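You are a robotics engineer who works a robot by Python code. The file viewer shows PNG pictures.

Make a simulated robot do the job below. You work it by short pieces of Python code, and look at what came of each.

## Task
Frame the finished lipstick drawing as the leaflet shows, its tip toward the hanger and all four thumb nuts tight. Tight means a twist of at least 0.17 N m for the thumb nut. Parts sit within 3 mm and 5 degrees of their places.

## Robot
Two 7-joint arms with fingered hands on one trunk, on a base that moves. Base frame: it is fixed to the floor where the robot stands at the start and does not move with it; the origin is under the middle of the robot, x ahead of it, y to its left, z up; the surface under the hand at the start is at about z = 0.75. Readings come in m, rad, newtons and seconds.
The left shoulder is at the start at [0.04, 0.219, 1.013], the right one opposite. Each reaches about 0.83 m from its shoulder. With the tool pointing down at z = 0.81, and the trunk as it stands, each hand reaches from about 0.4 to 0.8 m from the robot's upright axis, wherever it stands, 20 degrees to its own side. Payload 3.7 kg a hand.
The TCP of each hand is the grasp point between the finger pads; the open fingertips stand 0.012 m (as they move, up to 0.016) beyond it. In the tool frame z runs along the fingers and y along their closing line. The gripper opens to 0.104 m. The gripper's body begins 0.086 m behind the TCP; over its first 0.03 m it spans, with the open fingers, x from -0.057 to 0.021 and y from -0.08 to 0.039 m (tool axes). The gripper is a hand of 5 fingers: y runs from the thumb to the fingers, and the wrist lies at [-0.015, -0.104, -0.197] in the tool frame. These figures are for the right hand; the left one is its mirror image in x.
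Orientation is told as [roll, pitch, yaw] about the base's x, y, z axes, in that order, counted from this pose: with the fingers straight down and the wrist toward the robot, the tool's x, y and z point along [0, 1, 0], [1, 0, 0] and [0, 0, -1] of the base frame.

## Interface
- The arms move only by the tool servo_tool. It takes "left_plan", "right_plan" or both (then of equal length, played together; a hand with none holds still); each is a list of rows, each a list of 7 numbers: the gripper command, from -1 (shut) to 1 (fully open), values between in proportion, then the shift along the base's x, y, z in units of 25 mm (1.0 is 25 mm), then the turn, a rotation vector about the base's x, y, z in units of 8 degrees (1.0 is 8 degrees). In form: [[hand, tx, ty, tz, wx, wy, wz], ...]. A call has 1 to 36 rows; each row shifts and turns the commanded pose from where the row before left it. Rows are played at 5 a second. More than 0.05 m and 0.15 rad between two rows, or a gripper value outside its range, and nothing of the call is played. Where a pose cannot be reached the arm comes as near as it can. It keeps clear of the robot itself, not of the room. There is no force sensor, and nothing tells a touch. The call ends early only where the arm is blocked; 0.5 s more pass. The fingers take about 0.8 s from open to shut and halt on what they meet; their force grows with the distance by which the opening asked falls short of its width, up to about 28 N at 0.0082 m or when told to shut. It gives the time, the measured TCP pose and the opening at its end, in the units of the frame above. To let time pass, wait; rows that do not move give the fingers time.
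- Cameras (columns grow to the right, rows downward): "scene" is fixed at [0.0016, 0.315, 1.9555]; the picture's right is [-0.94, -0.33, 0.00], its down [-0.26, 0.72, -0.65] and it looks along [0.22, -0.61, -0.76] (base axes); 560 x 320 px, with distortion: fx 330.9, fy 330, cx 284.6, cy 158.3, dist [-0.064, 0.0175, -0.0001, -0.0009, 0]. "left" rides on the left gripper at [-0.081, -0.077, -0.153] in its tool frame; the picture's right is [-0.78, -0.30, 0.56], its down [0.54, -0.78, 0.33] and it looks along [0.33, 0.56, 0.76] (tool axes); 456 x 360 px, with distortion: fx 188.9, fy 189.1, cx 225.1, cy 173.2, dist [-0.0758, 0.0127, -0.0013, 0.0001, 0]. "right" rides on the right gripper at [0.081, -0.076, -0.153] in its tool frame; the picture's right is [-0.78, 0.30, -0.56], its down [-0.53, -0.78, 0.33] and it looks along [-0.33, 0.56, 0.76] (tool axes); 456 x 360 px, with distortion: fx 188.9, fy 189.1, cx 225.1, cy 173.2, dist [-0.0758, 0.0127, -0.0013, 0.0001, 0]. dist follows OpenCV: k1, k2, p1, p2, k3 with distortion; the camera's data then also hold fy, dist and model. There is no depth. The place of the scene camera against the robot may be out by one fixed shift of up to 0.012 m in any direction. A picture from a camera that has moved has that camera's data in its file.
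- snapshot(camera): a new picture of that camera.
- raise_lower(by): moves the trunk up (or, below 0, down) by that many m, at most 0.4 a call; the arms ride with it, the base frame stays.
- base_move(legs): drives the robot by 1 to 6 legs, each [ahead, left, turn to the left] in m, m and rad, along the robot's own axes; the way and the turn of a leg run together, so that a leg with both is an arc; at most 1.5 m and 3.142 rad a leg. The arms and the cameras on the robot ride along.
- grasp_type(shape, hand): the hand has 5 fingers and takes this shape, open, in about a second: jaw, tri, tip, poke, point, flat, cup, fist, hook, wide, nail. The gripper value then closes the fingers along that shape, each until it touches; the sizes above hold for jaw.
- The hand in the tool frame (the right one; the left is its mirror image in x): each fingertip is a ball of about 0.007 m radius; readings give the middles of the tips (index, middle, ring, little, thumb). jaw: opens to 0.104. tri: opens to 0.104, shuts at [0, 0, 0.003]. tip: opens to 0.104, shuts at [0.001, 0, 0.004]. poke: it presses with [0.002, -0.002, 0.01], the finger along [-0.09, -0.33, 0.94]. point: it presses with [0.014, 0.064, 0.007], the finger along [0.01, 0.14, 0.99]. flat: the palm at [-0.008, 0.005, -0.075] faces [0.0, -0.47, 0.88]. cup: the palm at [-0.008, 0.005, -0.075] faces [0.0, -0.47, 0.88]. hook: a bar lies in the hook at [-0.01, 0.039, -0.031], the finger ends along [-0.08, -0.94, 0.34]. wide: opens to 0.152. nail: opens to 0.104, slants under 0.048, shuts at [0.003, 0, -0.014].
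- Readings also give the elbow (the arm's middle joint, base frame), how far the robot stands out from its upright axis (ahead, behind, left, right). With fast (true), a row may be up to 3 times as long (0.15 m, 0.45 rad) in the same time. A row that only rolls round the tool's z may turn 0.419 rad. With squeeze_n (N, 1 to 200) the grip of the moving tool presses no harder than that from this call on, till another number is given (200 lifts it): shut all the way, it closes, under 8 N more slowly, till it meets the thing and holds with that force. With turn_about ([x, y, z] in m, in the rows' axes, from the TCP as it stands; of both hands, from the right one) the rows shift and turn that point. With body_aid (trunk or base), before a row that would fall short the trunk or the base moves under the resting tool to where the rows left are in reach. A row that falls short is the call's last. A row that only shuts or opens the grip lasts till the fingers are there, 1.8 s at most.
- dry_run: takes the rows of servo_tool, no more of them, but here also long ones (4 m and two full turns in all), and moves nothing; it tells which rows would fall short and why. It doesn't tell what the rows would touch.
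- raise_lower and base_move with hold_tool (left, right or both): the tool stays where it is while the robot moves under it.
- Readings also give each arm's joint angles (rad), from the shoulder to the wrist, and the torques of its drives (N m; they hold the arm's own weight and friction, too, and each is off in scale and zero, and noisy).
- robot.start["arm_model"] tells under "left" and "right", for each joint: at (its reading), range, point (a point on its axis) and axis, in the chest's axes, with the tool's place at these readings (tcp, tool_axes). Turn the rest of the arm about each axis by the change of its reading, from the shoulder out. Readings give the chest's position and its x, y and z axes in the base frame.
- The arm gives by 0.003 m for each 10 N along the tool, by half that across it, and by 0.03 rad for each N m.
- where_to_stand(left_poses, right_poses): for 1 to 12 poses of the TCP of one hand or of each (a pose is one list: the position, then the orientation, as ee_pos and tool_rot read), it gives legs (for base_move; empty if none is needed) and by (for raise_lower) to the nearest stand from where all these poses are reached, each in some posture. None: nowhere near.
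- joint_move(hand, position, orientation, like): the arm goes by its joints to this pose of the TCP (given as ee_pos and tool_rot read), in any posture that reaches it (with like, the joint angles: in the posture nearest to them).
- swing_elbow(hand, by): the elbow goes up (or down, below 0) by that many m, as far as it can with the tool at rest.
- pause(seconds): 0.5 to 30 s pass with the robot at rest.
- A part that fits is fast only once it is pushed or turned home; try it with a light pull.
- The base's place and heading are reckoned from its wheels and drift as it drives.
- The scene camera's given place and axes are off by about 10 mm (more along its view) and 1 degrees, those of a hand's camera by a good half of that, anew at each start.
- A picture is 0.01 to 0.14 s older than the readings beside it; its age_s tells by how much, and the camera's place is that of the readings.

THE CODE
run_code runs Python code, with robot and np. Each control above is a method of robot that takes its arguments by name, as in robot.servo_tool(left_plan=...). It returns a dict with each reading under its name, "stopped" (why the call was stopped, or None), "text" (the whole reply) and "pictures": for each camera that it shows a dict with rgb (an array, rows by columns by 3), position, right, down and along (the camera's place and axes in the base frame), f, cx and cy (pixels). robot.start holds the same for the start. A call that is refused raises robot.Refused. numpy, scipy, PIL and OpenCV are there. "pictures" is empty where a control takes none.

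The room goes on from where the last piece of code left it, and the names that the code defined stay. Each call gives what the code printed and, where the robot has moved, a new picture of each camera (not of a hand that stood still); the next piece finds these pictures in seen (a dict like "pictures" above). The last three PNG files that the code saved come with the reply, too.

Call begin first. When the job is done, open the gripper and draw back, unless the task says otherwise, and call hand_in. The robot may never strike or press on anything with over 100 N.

Request:
begin()

```text
The code runs in /workdir/runs/start0.
time_s: 0.0
left_ee_pos: [0.4789, 0.1446, 0.9946]
left_tool_rot: [-0.001, 0.003, 0.001]
left_opening: 0.1035
left_shape: jaw
left_fingertips: [[-0.0056, 0.0583, 0.0032], [0.0113, 0.0598, 0.0044], [0.0283, 0.0594, -0.0004], [0.0424, 0.0564, -0.0182], [-0.0002, -0.0594, 0.0022]]
left_joint angles: [1.492, 0.569, -0.82, 1.92, 1.065, -2.011, 1.005]
left_joint torques: [13.63, 0.38, 5.25, -1.08, -0.58, 0.54, -0.05]
left_elbow: [0.3149, 0.3822, 1.0042]
right_ee_pos: [0.4471, -0.3114, 1.0747]
right_tool_rot: [-0.001, -0.001, 0.0]
right_opening: 0.1035
right_shape: jaw
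right_fingertips: [[0.0058, 0.0577, 0.0032], [-0.0113, 0.0591, 0.0039], [-0.0279, 0.0587, -0.0001], [-0.0432, 0.0565, -0.0191], [0.0003, -0.0582, 0.0019]]
right_joint angles: [1.646, 0.955, -0.698, 1.798, -1.82, 2.007, -2.494]
right_joint torques: [11.08, -0.6, 4.1, -0.97, -0.32, -0.57, -0.02]
right_elbow: [0.2321, -0.4703, 1.0428]
trunk travel left (down, up): [-0.25, 0.221]
robot x, y, heading: [0.0009, 0.0029, -0.005]
stands out: [0.555, 0.419, 0.452, 0.55]
chest position: [0.0023, -0.0003, 1.0129]
chest axes: [[1.0, 0.0, -0.0015], [0.0, 1.0, 0.0007], [0.0015, -0.0007, 1.0]]
at 0 s; pictures: scene, right, left
```

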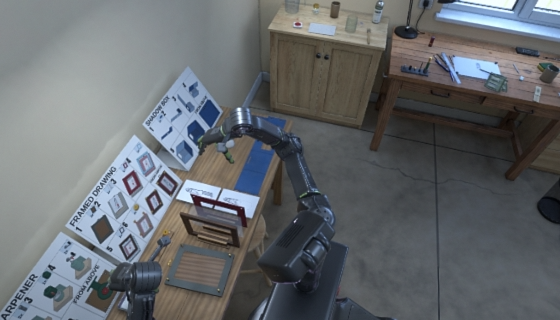

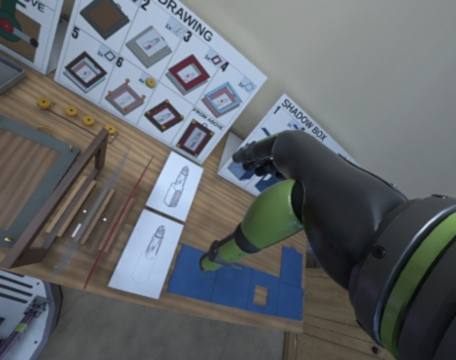

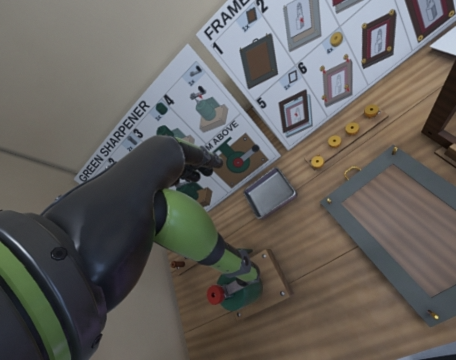

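```python
import cv2, os, json
from PIL import Image
print(os.getcwd())
print(robot.start.keys())
for k,v in robot.start['pictures'].items():
    print(k, {a:(b if a!='rgb' else b.shape) for a,b in v.items()})
def up(rgb, name, box=None, s=3):
    im = rgb
    if box: im = rgb[box[1]:box[3], box[0]:box[2]]
    im = cv2.resize(im, None, fx=s, fy=s, interpolation=cv2.INTER_CUBIC)
    Image.fromarray(im).save(name)
P=robot.start['pictures']
up(P['scene']['rgb'],'s.png',(0,50,320,320),4)
up(P['right']['rgb'],'r.png',None,3)
up(P['left']['rgb'],'l.png',None,3)
print(robot.start['arm_model'])
print(robot.start['text'])
```

```text
/workdir/runs/start0
dict_keys(['stopped', 'text', 'time_s', 'left_ee_pos', 'left_tool_rot', 'left_opening', 'left_shape', 'left_fingertips', 'left_joint angles', 'left_joint torques', 'left_elbow', 'right_ee_pos', 'right_tool_rot', 'right_opening', 'right_shape', 'right_fingertips', 'right_joint angles', 'right_joint torques', 'right_elbow', 'trunk travel left (down, up)', 'robot x, y, heading', 'stands out', 'chest position', 'chest axes', 'pictures', 'arm_model'])
scene {'position': array([1.6000e-03, 3.1500e-01, 1.9555e+00]), 'right': array([-0.9423, -0.3347,  0.    ]), 'down': array([-0.2557,  0.7198, -0.6454]), 'along': array([ 0.216 , -0.6082, -0.7638]), 'f': 330.9, 'cx': 284.6, 'cy': 158.3, 'fy': 330.0, 'dist': array([-0.064 ,  0.0175, -0.0001, -0.0009,  0.    ]), 'model': 'radial', 'age_s': 0.04, 'rgb': (320, 560, 3)}
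right {'position': array([ 0.3696, -0.2291,  1.2274]), 'right': array([ 0.2967, -0.7768,  0.5555]), 'down': array([-0.7775, -0.5342, -0.3319]), 'along': array([ 0.5545, -0.3335, -0.7625]), 'f': 188.9, 'cx': 225.1, 'cy': 173.2, 'fy': 189.1, 'dist': array([-0.0758,  0.0127, -0.0013,  0.0001,  0.    ]), 'model': 'radial', 'age_s': 0.032, 'rgb': (360, 456, 3)}
left {'position': array([0.4031, 0.0626, 1.1479]), 'right': array([-0.2972, -0.7753, -0.5573]), 'down': array([-0.7772,  0.5355, -0.3305]), 'along': array([ 0.5546,  0.3349, -0.7617]), 'f': 188.9, 'cx': 225.1, 'cy': 173.2, 'fy': 189.1, 'dist': array([-0.0758,  0.0127, -0.0013,  0.0001,  0.    ]), 'model': 'radial', 'age_s': 0.024, 'rgb': (360, 456, 3)}
{'left': {'at': [1.49278, 0.5681, -0.8203, 1.92056, 1.06395, -2.01114, 1.00479], 'range': [[-1.15192, 2.96706], [-0.40143, 2.56563], [-2.56563, 2.56563], [0.03491, 2.51327], [-2.86234, 2.86234], [-2.00713, 2.00713], [-3.00197, 3.00197]], 'point': [[0.0385, 0.1514, 0.0005], [0.0385, 0.2199, 0.0005], [0.1184, 0.2711, -0.0057], [0.3139, 0.3782, -0.0071], [0.3449, 0.3126, 0.0555], [0.3707, 0.1607, 0.1816], [0.4039, 0.1607, 0.1377]], 'axis': [[0.0, -1.0, 0.0007], [0.0765, 0.0007, 0.9971], [-0.8404, -0.5381, 0.0649], [0.31, -0.5754, -0.7568], [-0.1297, 0.763, -0.6332], [-0.673, -0.5368, -0.5089], [-0.6034, 0.0005, 0.7974]], 'slides': [False, False, False, False, False, False, False], 'tcp': [0.4756, 0.1456, -0.0155], 'tool_axes': [[-0.0001, 1.0, -0.0007], [1.0, 0.0001, 0.002], [0.002, -0.0007, -1.0]]}, 'right': {'at': [1.64637, 0.954, -0.69866, 1.79856, -1.82003, 2.00661, -2.4946], 'range': [[-1.15192, 2.96706], [-0.40143, 2.56563], [-2.56563, 2.56563], [0.03491, 2.51327], [-2.86234, 2.86234], [-2.00713, 2.00713], [-3.00197, 3.00197]], 'point': [[0.0385, -0.1499, 0.0008], [0.0385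, -0.2184, 0.0008], [0.0933, -0.296, 0.0051], [0.2307, -0.4697, 0.0312], [0.2742, -0.4326, 0.1081], [0.3383, -0.3236, 0.2619], [0.3715, -0.3237, 0.2181]], 'axis': [[0.0, -1.0, 0.0007], [0.0769, -0.0007, -0.997], [0.5768, -0.8157, 0.0451], [-0.6722, -0.4425, 0.5936], [0.322, 0.5472, 0.7726], [-0.4803, 0.7977, -0.3647], [0.6037, -0.001, -0.7972]], 'slides': [False, False, False, False, False, False, False], 'tcp': [0.4432, -0.3089, 0.0649], 'tool_axes': [[0.0003, 1.0, -0.0011], [1.0, -0.0003, 0.0023], [0.0023, -0.0011, -1.0]]}}
time_s: 0.0
left_ee_pos: [0.4789, 0.1446, 0.9946]
left_tool_rot: [-0.001, 0.003, 0.001]
left_opening: 0.1035
left_shape: jaw
left_fingertips: [[-0.0056, 0.0583, 0.0032], [0.0113, 0.0598, 0.0044], [0.0283, 0.0594, -0.0004], [0.0424, 0.0564, -0.0182], [-0.0002, -0.0594, 0.0022]]
left_joint angles: [1.492, 0.569, -0.82, 1.92, 1.065, -2.011, 1.005]
left_joint torques: [13.63, 0.38, 5.25, -1.08, -0.58, 0.54, -0.05]
left_elbow: [0.3149, 0.3822, 1.0042]
right_ee_pos: [0.4471, -0.3114, 1.0747]
right_tool_rot: [-0.001, -0.001, 0.0]
right_opening: 0.1035
right_shape: jaw
right_fingertips: [[0.0058, 0.0577, 0.0032], [-0.0113, 0.0591, 0.0039], [-0.0279, 0.0587, -0.0001], [-0.0432, 0.0565, -0.0191], [0.0003, -0.0582, 0.0019]]
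right_joint angles: [1.646, 0.955, -0.698, 1.798, -1.82, 2.007, -2.494]
right_joint torques: [11.08, -0.6, 4.1, -0.97, -0.32, -0.57, -0.02]
right_elbow: [0.2321, -0.4703, 1.0428]
trunk travel left (down, up): [-0.25, 0.221]
robot x, y, heading: [0.0009, 0.0029, -0.005]
stands out: [0.555, 0.419, 0.452, 0.55]
chest position: [0.0023, -0.0003, 1.0129]
chest axes: [[1.0, 0.0, -0.0015], [0.0, 1.0, 0.0007], [0.0015, -0.0007, 1.0]]
at 0 s; pictures: s.png, r.png, l.png
```

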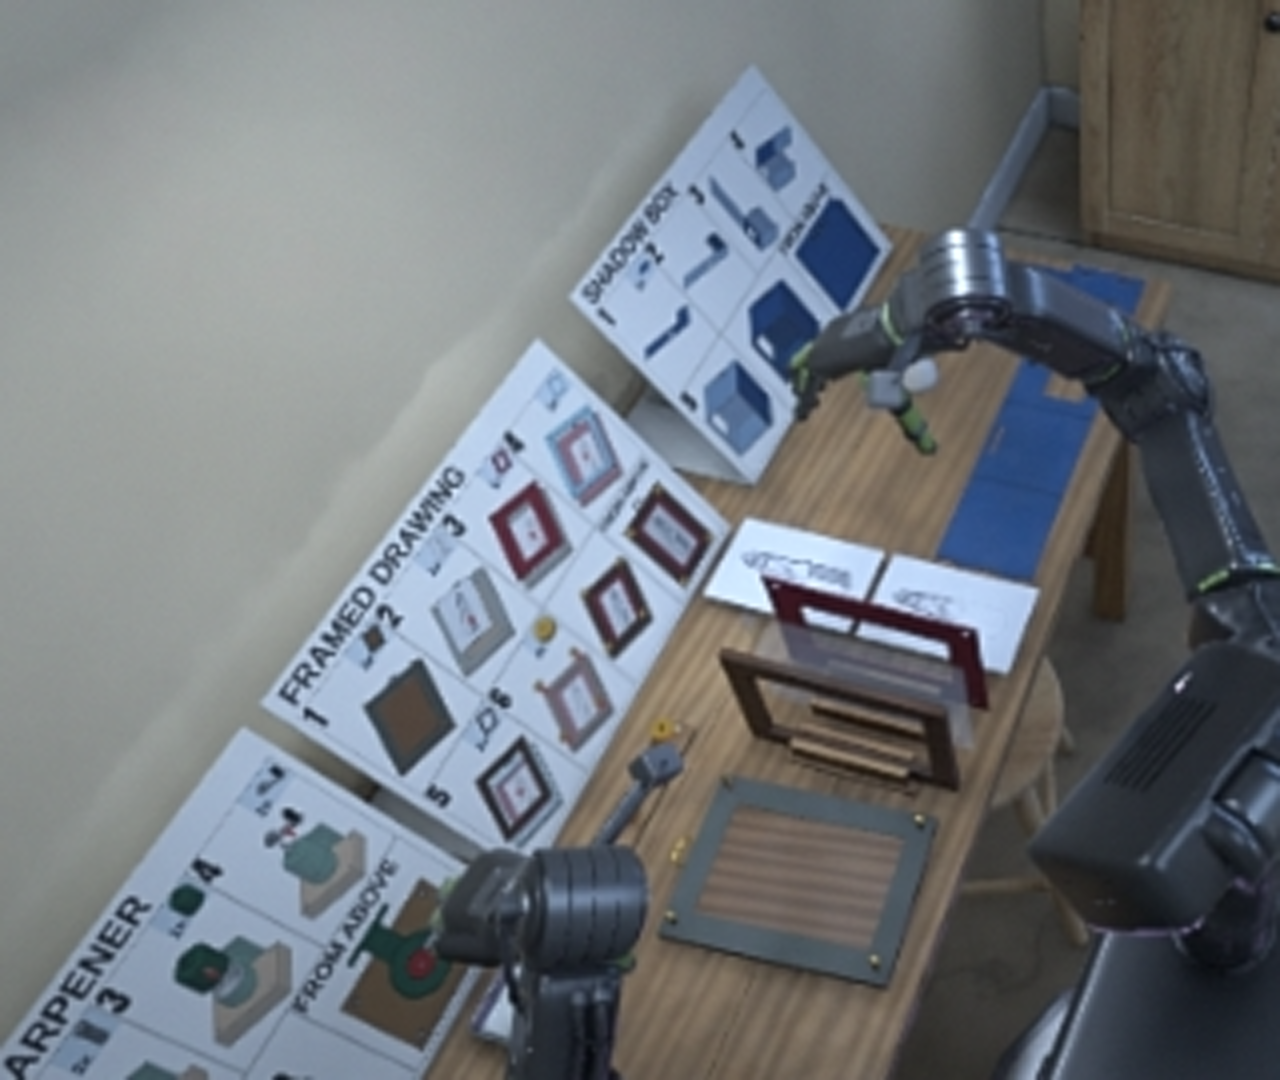

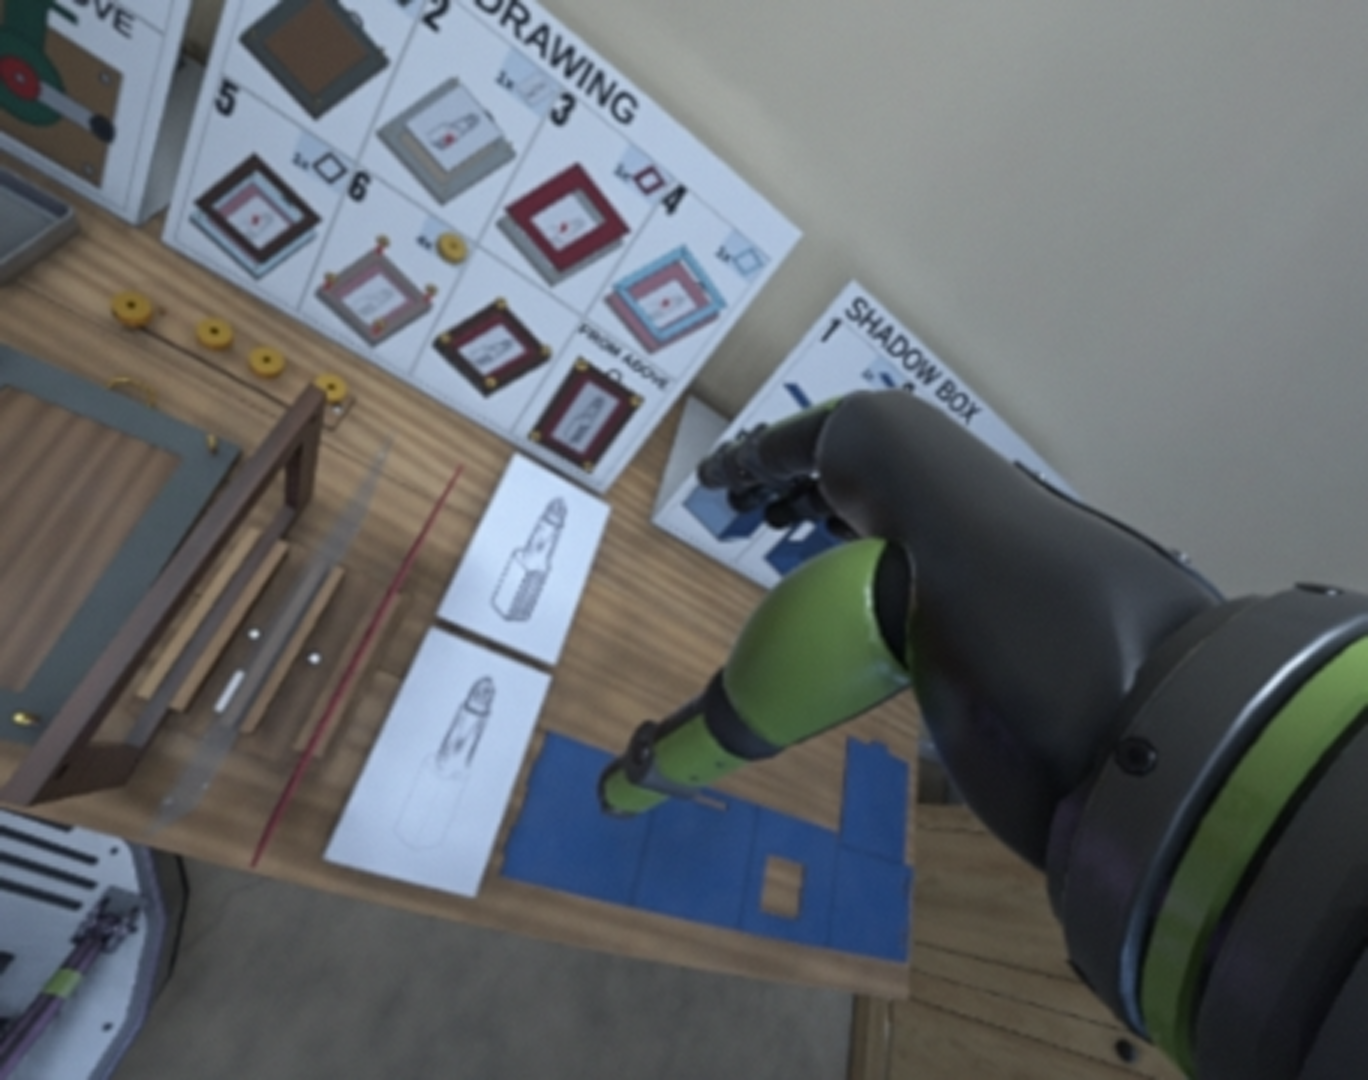

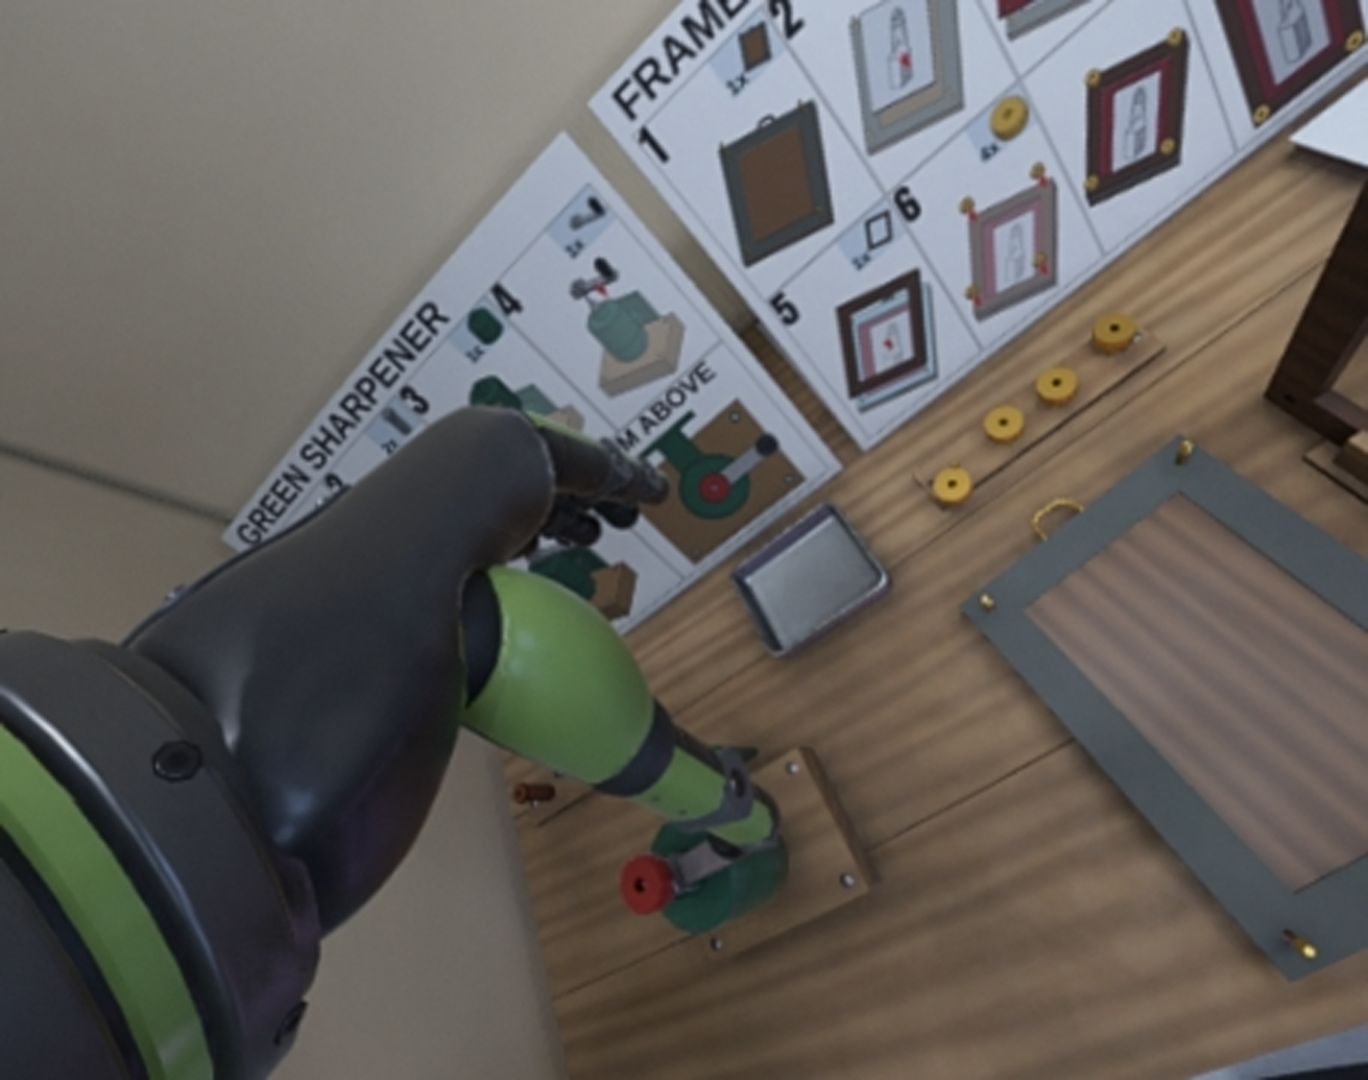

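```python
from scipy.spatial.transform import Rotation as Rot
import time, pickle
np.set_printoptions(precision=4, suppress=True, linewidth=160)
R0=np.array([[0,1,0],[1,0,0],[0,0,-1]],float).T
def rpy2R(r): return Rot.from_euler('xyz',r).as_matrix()@R0
def R2rpy(R): return Rot.from_matrix(R@R0.T).as_euler('xyz')
def Kof(c): return np.array([[c['f'],0,c['cx']],[0,c['fy'],c['cy']],[0,0,1]])
def Rc(c): return np.array([c['right'],c['down'],c['along']])
def proj(c,X):
    X=np.atleast_2d(np.array(X,float)); x=(X-c['position'])@Rc(c).T
    z=x[:,2]; a=x[:,0]/z; b=x[:,1]/z; r2=a*a+b*b; k1,k2,p1,p2,k3=c['dist']
    s=1+k1*r2+k2*r2*r2
    u=a*s+2*p1*a*b+p2*(r2+2*a*a); v=b*s+p1*(r2+2*b*b)+2*p2*a*b
    o=np.stack([u*c['f']+c['cx'],v*c['fy']+c['cy']],1)
    o[(z<=0.01)|(r2>4)]=-1000
    return o
def ray(c,uv):
    p=cv2.undistortPointsIter(np.array(uv,float).reshape(-1,1,2),Kof(c),np.array(c['dist']),None,None,(3,100,1e-10)).reshape(-1,2)
    d=np.c_[p,np.ones(len(p))]@Rc(c)
    return d/np.linalg.norm(d,axis=1)[:,None]
def onz(c,uv,z):
    d=ray(c,uv); t=(z-c['position'][2])/d[:,2]
    return c['position']+d*t[:,None]
def tri(obs):
    A=np.zeros((3,3));b=np.zeros(3)
    for c,uv in obs:
        d=ray(c,uv)[0]; M=np.eye(3)-np.outer(d,d); A+=M; b+=M@c['position']
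    X=np.linalg.solve(A,b)
    return X,[np.round(proj(c,X)[0]-uv,1) for c,uv in obs]
def planeview(c,o,ex,ey,W,H,res):
    # pixel(i,j) -> o + ex*j*res + ey*i*res
    jj,ii=np.meshgrid(np.arange(W),np.arange(H))
    X=np.array(o)+jj.reshape(-1,1)*res*np.array(ex)+ii.reshape(-1,1)*res*np.array(ey)
    uv=proj(c,X).reshape(H,W,2).astype(np.float32)
    return cv2.remap(c['rgb'],uv[...,0],uv[...,1],cv2.INTER_CUBIC)
def top(c,z,xr,yr,res=0.001,name=None,grid=0.05):
    W=int(round((yr[1]-yr[0])/res));H=int(round((xr[1]-xr[0])/res))
    im=planeview(c,[xr[1],yr[1],z],[0,-1,0],[-1,0,0],W,H,res).copy()
    if grid:
        for x in np.arange(np.ceil(xr[0]/grid)*grid,xr[1],grid):
            i=int(round((xr[1]-x)/res)); cv2.line(im,(0,i),(12,i),(255,255,0),1); cv2.putText(im,'%.3f'%x,(14,i+4),0,0.4,(255,255,0),1)
            for y in np.arange(np.ceil(yr[0]/grid)*grid,yr[1],grid):
                j=int(round((yr[1]-y)/res)); cv2.drawMarker(im,(j,i),(0,255,255),cv2.MARKER_CROSS,5,1)
        for y in np.arange(np.ceil(yr[0]/grid)*grid,yr[1],grid):
            j=int(round((yr[1]-y)/res)); cv2.line(im,(j,0),(j,12),(255,255,0),1); cv2.putText(im,'%.3f'%y,(j-18,24),0,0.4,(255,255,0),1)
    if name: Image.fromarray(im).save(name)
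    return im
top(P['right'],0.75,(0.2,0.85),(-0.6,0.3),0.0008,'r.png')
top(P['left'],0.75,(0.2,0.85),(-0.3,0.6),0.0008,'l.png')
top(P['scene'],0.75,(0.2,0.85),(-0.6,0.3),0.0008,'s.png')
# nuts
for a,b in [((952,486),(131,306)),((1003,423),(214,331)),((1057,383),(266,360)),((1114,328),(330,385)),((1186,446),(211,438)),((1308,950),(19,718))]:
    print(tri([(P['left'],(np.array(a)-1)/3),(P['right'],(np.array(b)-1)/3)]))
```

```text
(array([0.5774, 0.0318, 0.7706]), [array([-1.3, -2.1]), array([-1.6,  1.8])])
(array([ 0.5957, -0.0173,  0.7723]), [array([-1.4, -2. ]), array([-1.3,  1.7])])
(array([ 0.5983, -0.0574,  0.7738]), [array([-1.4, -1.9]), array([-1.2,  1.6])])
(array([ 0.6087, -0.1035,  0.7759]), [array([-1.5, -2.1]), array([-1.2,  1.7])])
(array([ 0.5166, -0.0757,  0.7908]), [array([-1.9, -2.7]), array([-1.8,  2. ])])
(array([ 0.2783, -0.0161,  0.5532]), [array([ -6.4, -24. ]), array([-24.2,  11.4])])
at 0 s; pictures: r.png, l.png, s.png
```

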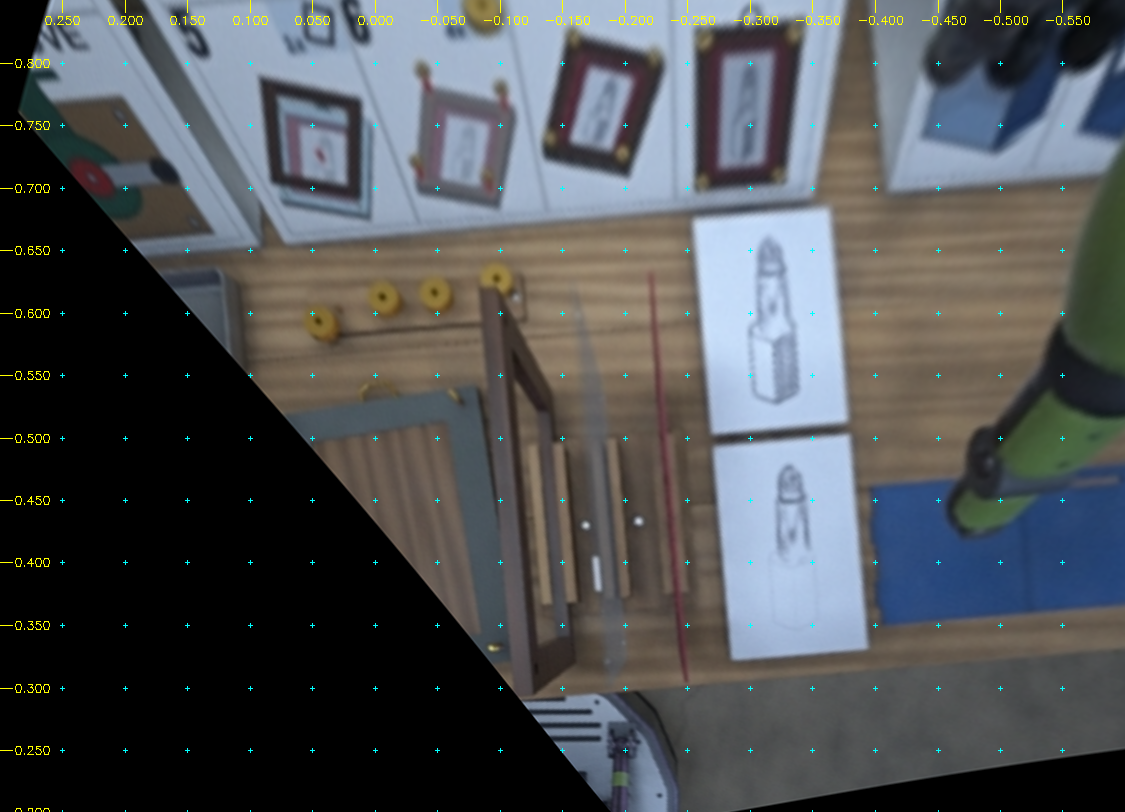

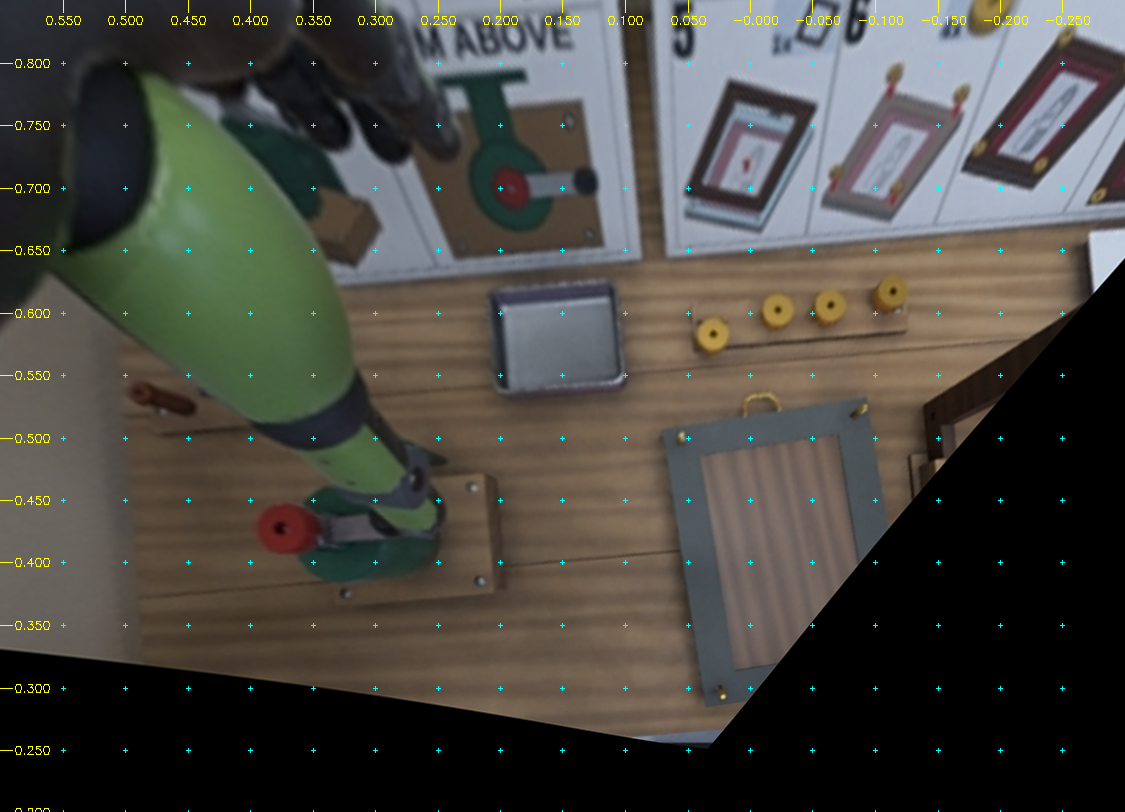

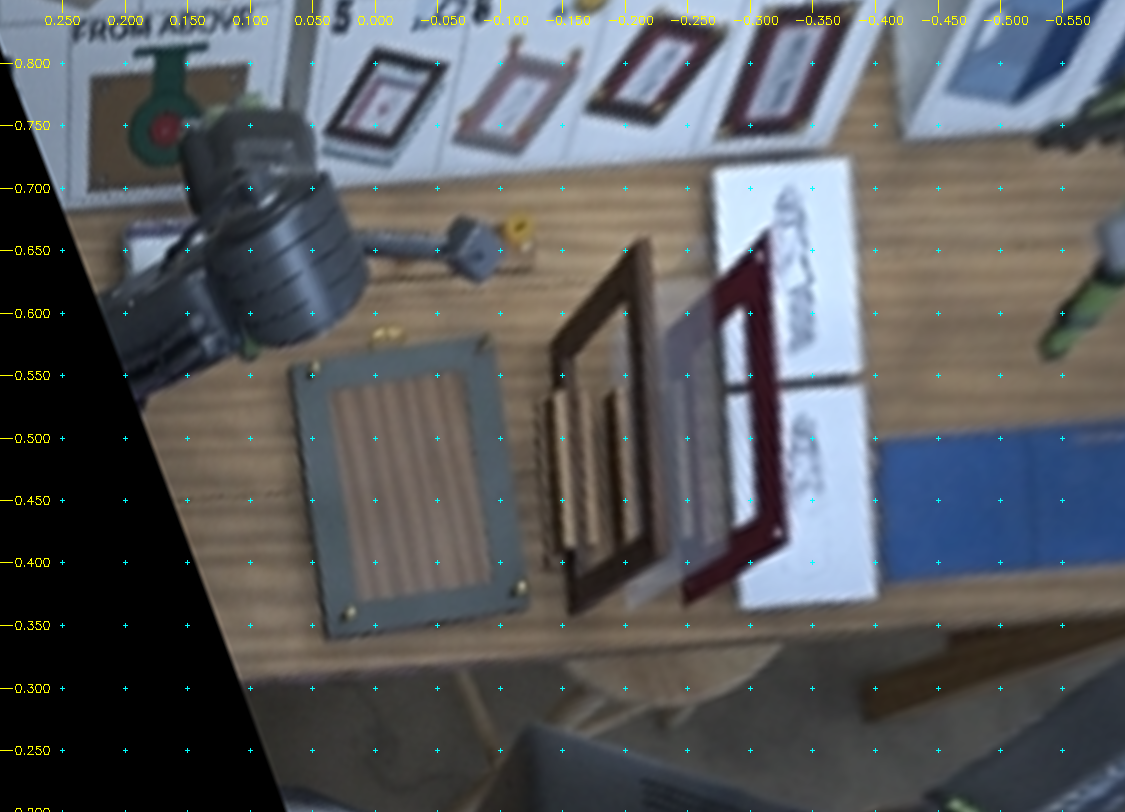

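```python
S={'last':robot.start}
views=[]
G={'left':1.0,'right':1.0}
def pose(h,r=None):
    r=r or S['last']
    return np.array(r[h+'_ee_pos'],float), rpy2R(r[h+'_tool_rot'])
def keep(r):
    if 'left_ee_pos' in r: S['last']=r
    return r
def snap(h,tag=''):
    r=robot.snapshot(camera=h); keep(r)
    c=dict(r['pictures'][h]); c['cam']=h; c['tag']=tag
    if h!='scene': c['tp'],c['tR']=pose(h)
    c['base']=np.array(S['last']['robot x, y, heading'])
    c['id']=len(views); views.append(c); return c
def rows_between(p0,Ra,p1,Rb,g,step=0.02,astep=0.09,n=None):
    d=np.array(p1)-p0; w=Rot.from_matrix(Rb@Ra.T).as_rotvec()
    if n is None: n=max(1,int(np.ceil(np.linalg.norm(d)/step-1e-9)),int(np.ceil(np.linalg.norm(w)/astep-1e-9)))
    return [[float(g)]+list(d/n/0.025)+list(w/n/np.radians(8)) for i in range(n)]
def play(h,rows,**kw):
    for i in range(0,len(rows),36):
        r=keep(robot.servo_tool(**{h+'_plan':[[float(x) for x in q] for q in rows[i:i+36]]},**kw))
        if r['stopped']: print('STOPPED',r['stopped']); break
    return r
def dry(h,p1,R1=None):
    p0,Ra=pose(h); R1=Ra if R1 is None else R1
    rows=rows_between(p0,Ra,p1,R1,G[h],0.04,0.14)
    if len(rows)>36: rows=rows_between(p0,Ra,p1,R1,G[h],n=36)
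    return robot.dry_run(**{h+'_plan':[[float(x) for x in q] for q in rows]})['text']
def goto(h,p1,R1=None,g=None,step=0.02,astep=0.09,quiet=False,**kw):
    p0,Ra=pose(h); R1=Ra if R1 is None else R1
    if g is not None: G[h]=g
    r=play(h,rows_between(p0,Ra,p1,R1,G[h],step,astep),**kw)
    p,R=pose(h)
    if not quiet: print(h,'at',p,'err mm',np.round((p-p1)*1000,1),'deg',np.round(np.degrees(Rot.from_matrix(R@R1.T).as_rotvec()),2),'open',r[h+'_opening'],'q',r[h+'_joint angles'])
    return r
for h in ('left','right','scene'): 
    c=snap(h)
print(robot.snapshot(camera='left').keys())
print(dry('right',[0.45,-0.33,0.95]))
print(dry('right',[0.55,-0.33,0.88]))
print(dry('left',[0.45,0.1,0.88]))
for h in ('left','right'):
    c=[v for v in views if v['cam']==h][0]
    print(h, c['tR'].T@(c['position']-c['tp']), Rc(c)@c['tR'])
```

```text
dict_keys(['stopped', 'text', 'taken', 'pictures'])
every row is in reach
right fingertips at the last pose, as now bent (base frame): [[0.506, -0.323, 0.948], [0.507, -0.34, 0.947], [0.507, -0.357, 0.951], [0.505, -0.371, 0.97], [0.389, -0.328, 0.949]]
every row is in reach
right fingertips at the last pose, as now bent (base frame): [[0.607, -0.322, 0.879], [0.608, -0.339, 0.878], [0.608, -0.356, 0.882], [0.606, -0.371, 0.901], [0.49, -0.328, 0.88]]
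every row is in reach
left fingertips at the last pose, as now bent (base frame): [[0.507, 0.094, 0.878], [0.508, 0.111, 0.877], [0.509, 0.128, 0.881], [0.506, 0.143, 0.9], [0.39, 0.1, 0.879]]
left [-0.0821 -0.0763 -0.153 ] [[-0.7744 -0.2963  0.559 ]
 [ 0.5366 -0.7757  0.3323]
 [ 0.3351  0.5572  0.7597]]
right [ 0.0821 -0.0773 -0.1529] [[-0.7774  0.2973 -0.5544]
 [-0.5339 -0.7778  0.3317]
 [-0.3327  0.5537  0.7634]]
at 0 s; pictures: scene
```

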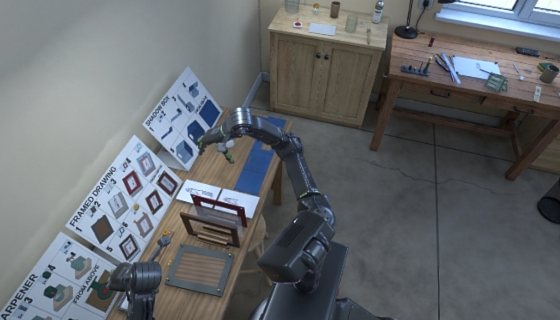

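```python
def show(c,name,box=None,s=3): up(c['rgb'],name,box,s)
def Rz(deg): return Rot.from_euler('z',deg,degrees=True).as_matrix()
def Rx(deg): return Rot.from_euler('x',deg,degrees=True).as_matrix()
def Ry(deg): return Rot.from_euler('y',deg,degrees=True).as_matrix()
goto('left',[0.50,0.10,0.90],R0); c1=snap('left')
goto('left',[0.42,0.08,0.86],R0); c2=snap('left')
goto('left',[0.56,0.06,0.86],R0); c3=snap('left')
show(c1,'a.png');show(c2,'b.png');show(c3,'c.png')
```

```text
left at [0.4994 0.0999 0.9025] err mm [-0.6 -0.1  2.5] deg [0.06 0.17 0.06] open 0.1035 q [1.47, 0.572, -1.136, 1.934, 0.986, -1.751, 1.168]
left at [0.4204 0.0812 0.8604] err mm [0.4 1.2 0.4] deg [ 0.06 -0.17  0.17] open 0.1036 q [1.443, 0.593, -1.272, 2.239, 0.958, -1.805, 1.475]
left at [0.5591 0.059  0.8584] err mm [-0.9 -1.  -1.6] deg [ 0.06 -0.11  0.06] open 0.1036 q [1.463, 0.436, -1.293, 1.677, 0.892, -1.557, 1.148]
at 6 s; pictures: scene, left, a.png, b.png, c.png
```

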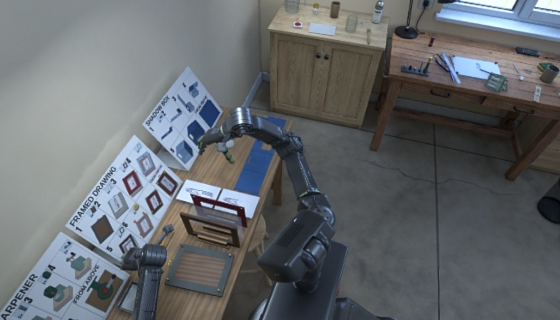

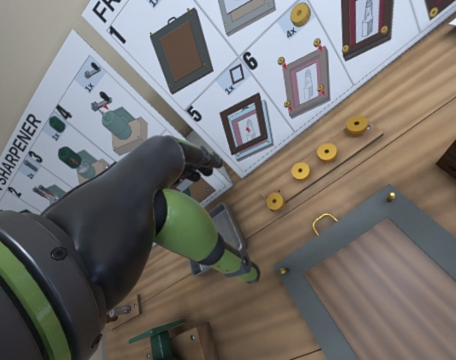

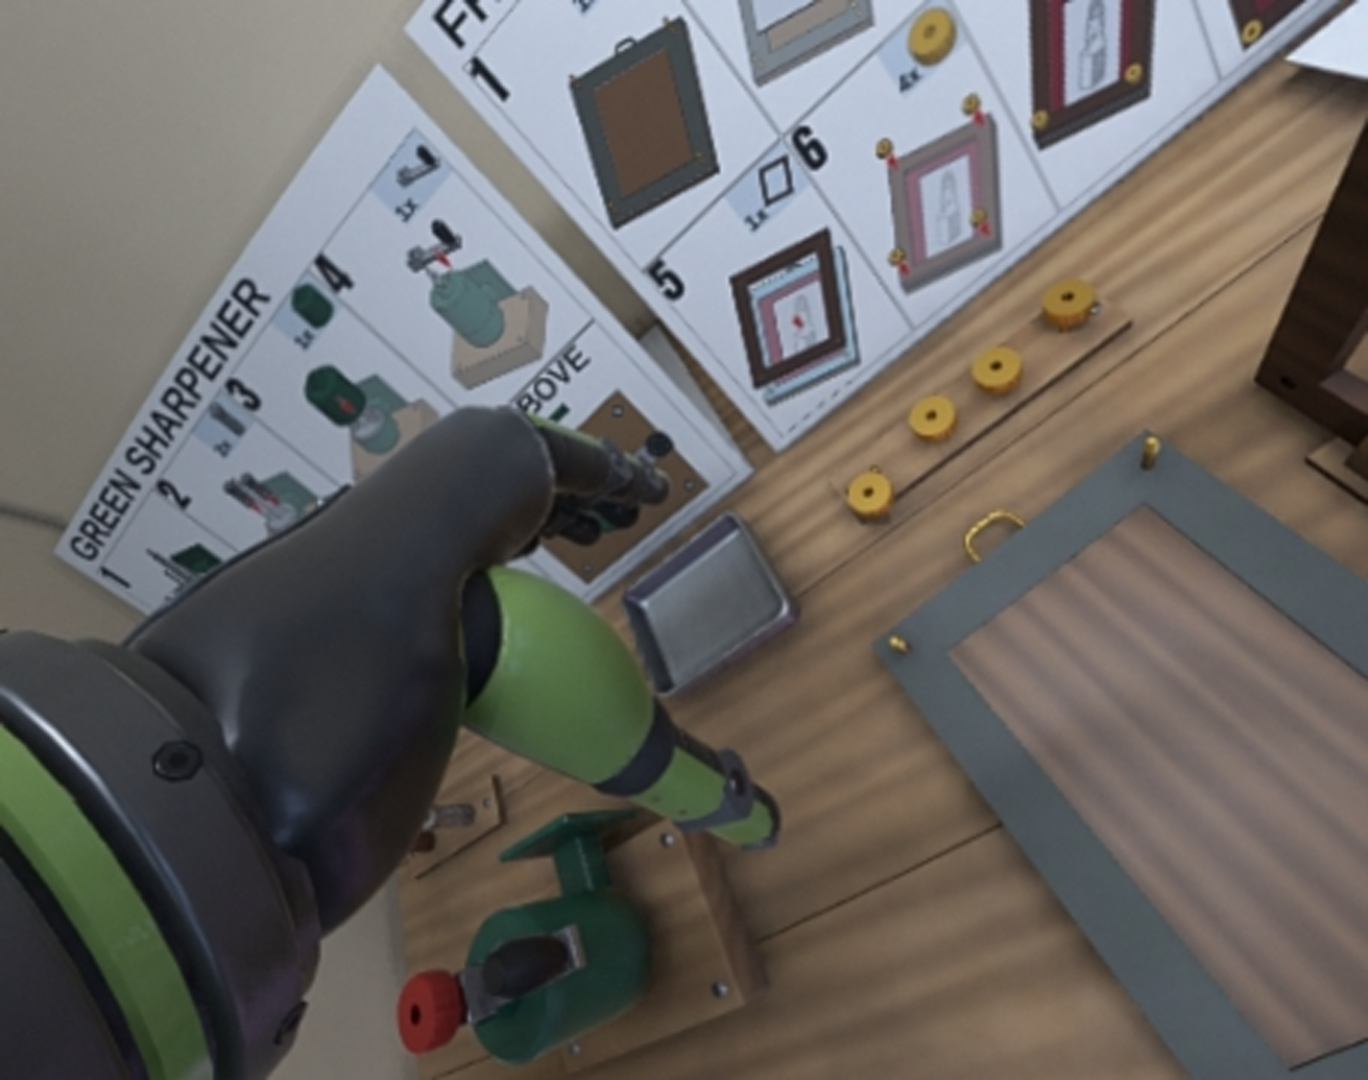

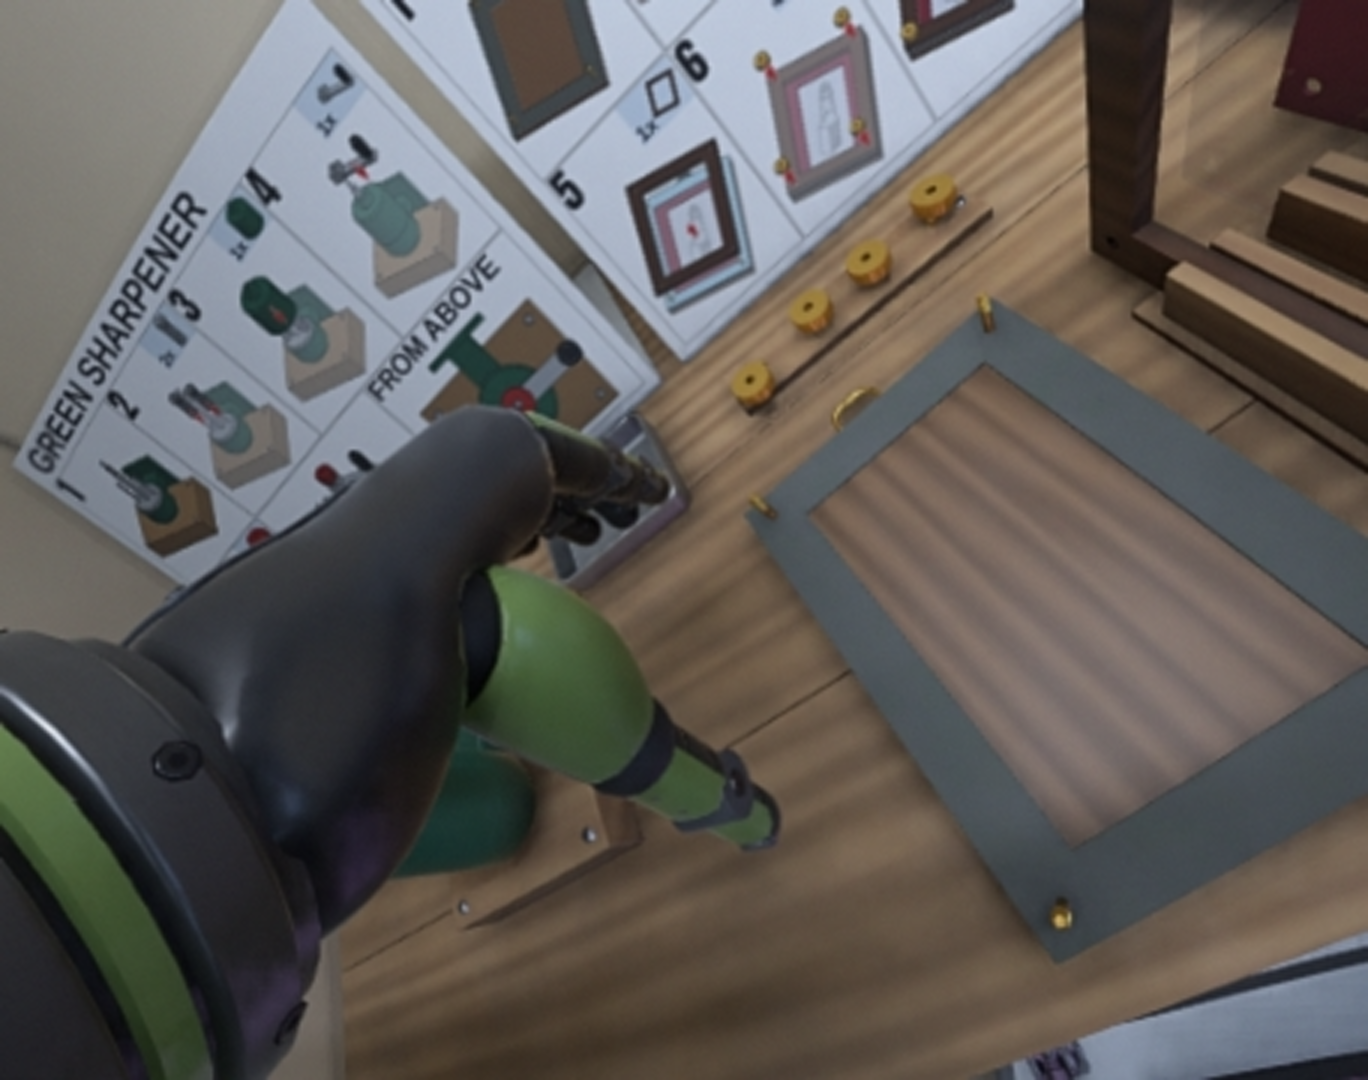

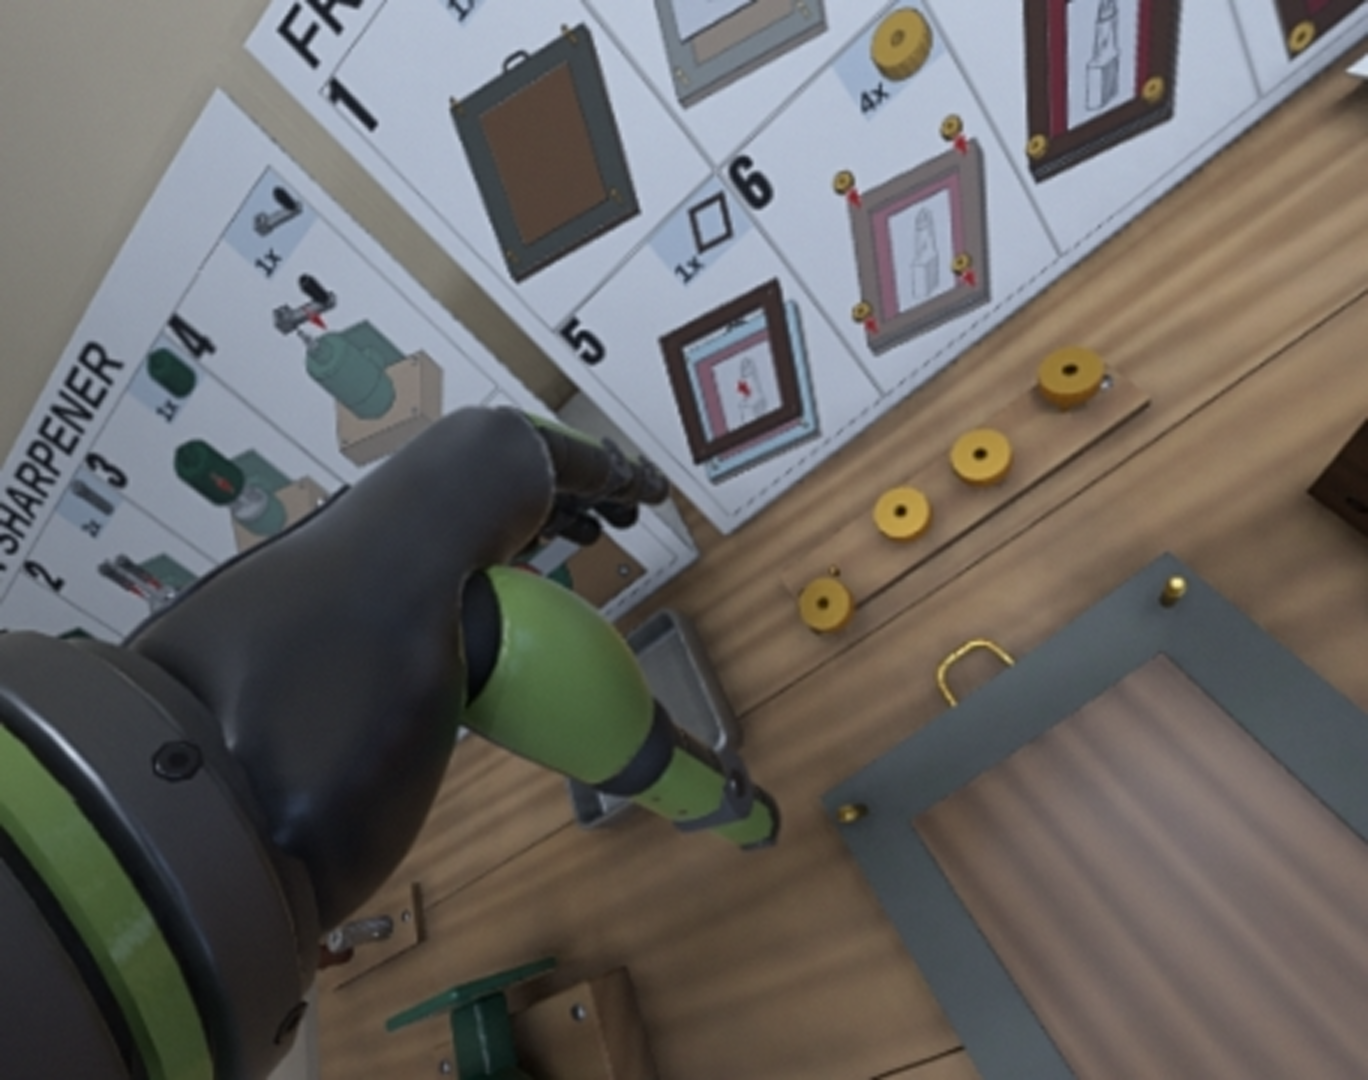

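```python
L=[([0.58,0.0,0.92],Ry(-25)@R0),([0.56,-0.02,0.95],Rz(-35)@Ry(-25)@R0),([0.50,0.02,0.93],Rz(-45)@R0),([0.45,0.05,0.90],Rz(-60)@Ry(-15)@R0),([0.48,0.08,0.88],Rz(20)@R0)]
cs=[]
for p,R in L:
    t=dry('left',p,R); print(t.split('\n')[0])
    if t.startswith('every'):
        goto('left',p,R); cs.append(snap('left'))
for c,n in zip([cs[0],cs[1],cs[3]],'abc'): show(c,n+'.png')
for c in views:
    if c['cam']=='left': print(c['id'],c['tR'].T@(c['position']-c['tp']), (Rc(c)@c['tR'])[2])
```

```text
every row is in reach
left at [ 0.5797 -0.0003  0.919 ] err mm [-0.3 -0.3 -1. ] deg [ 0.26 -0.04 -0.39] open 0.1036 q [1.555, 0.323, -1.398, 1.777, 0.518, -1.545, 1.363]
every row is in reach
left at [ 0.561  -0.0196  0.9497] err mm [ 1.   0.4 -0.3] deg [-0.14  0.26  0.33] open 0.1036 q [1.559, 0.531, -1.319, 1.815, 0.888, -0.984, 0.833]
every row is in reach
left at [0.4988 0.0217 0.9289] err mm [-1.2  1.7 -1.1] deg [ 0.08  0.16 -0.26] open 0.1036 q [1.67, 0.538, -1.33, 1.733, 1.436, -1.255, 0.44]
every row is in reach
left at [0.4517 0.0489 0.9034] err mm [ 1.7 -1.1  3.4] deg [-0.13 -0.26 -0.  ] open 0.1036 q [1.44, 0.852, -1.232, 2.054, 1.457, -0.922, 0.176]
every row is in reach
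left at [0.4782 0.0797 0.8767] err mm [-1.8 -0.3 -3.3] deg [-0.23 -0.03  0.28] open 0.1036 q [1.684, 0.478, -1.478, 1.948, 1.079, -1.803, 1.728]
0 [-0.0821 -0.0763 -0.153 ] [0.3351 0.5572 0.7597]
3 [-0.0811 -0.0767 -0.1525] [0.3343 0.5567 0.7605]
4 [-0.083  -0.077  -0.1508] [0.3343 0.557  0.7602]
5 [-0.08   -0.0773 -0.151 ] [0.3344 0.5543 0.7622]
6 [-0.0813 -0.0763 -0.1519] [0.3361 0.5563 0.76  ]
7 [-0.0818 -0.0762 -0.1532] [0.3341 0.5559 0.7611]
8 [-0.0794 -0.0765 -0.1537] [0.3351 0.5568 0.7601]
9 [-0.0814 -0.0784 -0.1512] [0.3349 0.5556 0.761 ]
10 [-0.0808 -0.0753 -0.1524] [0.335  0.5563 0.7606]
at 16 s; pictures: scene, left, a.png, b.png, c.png
```

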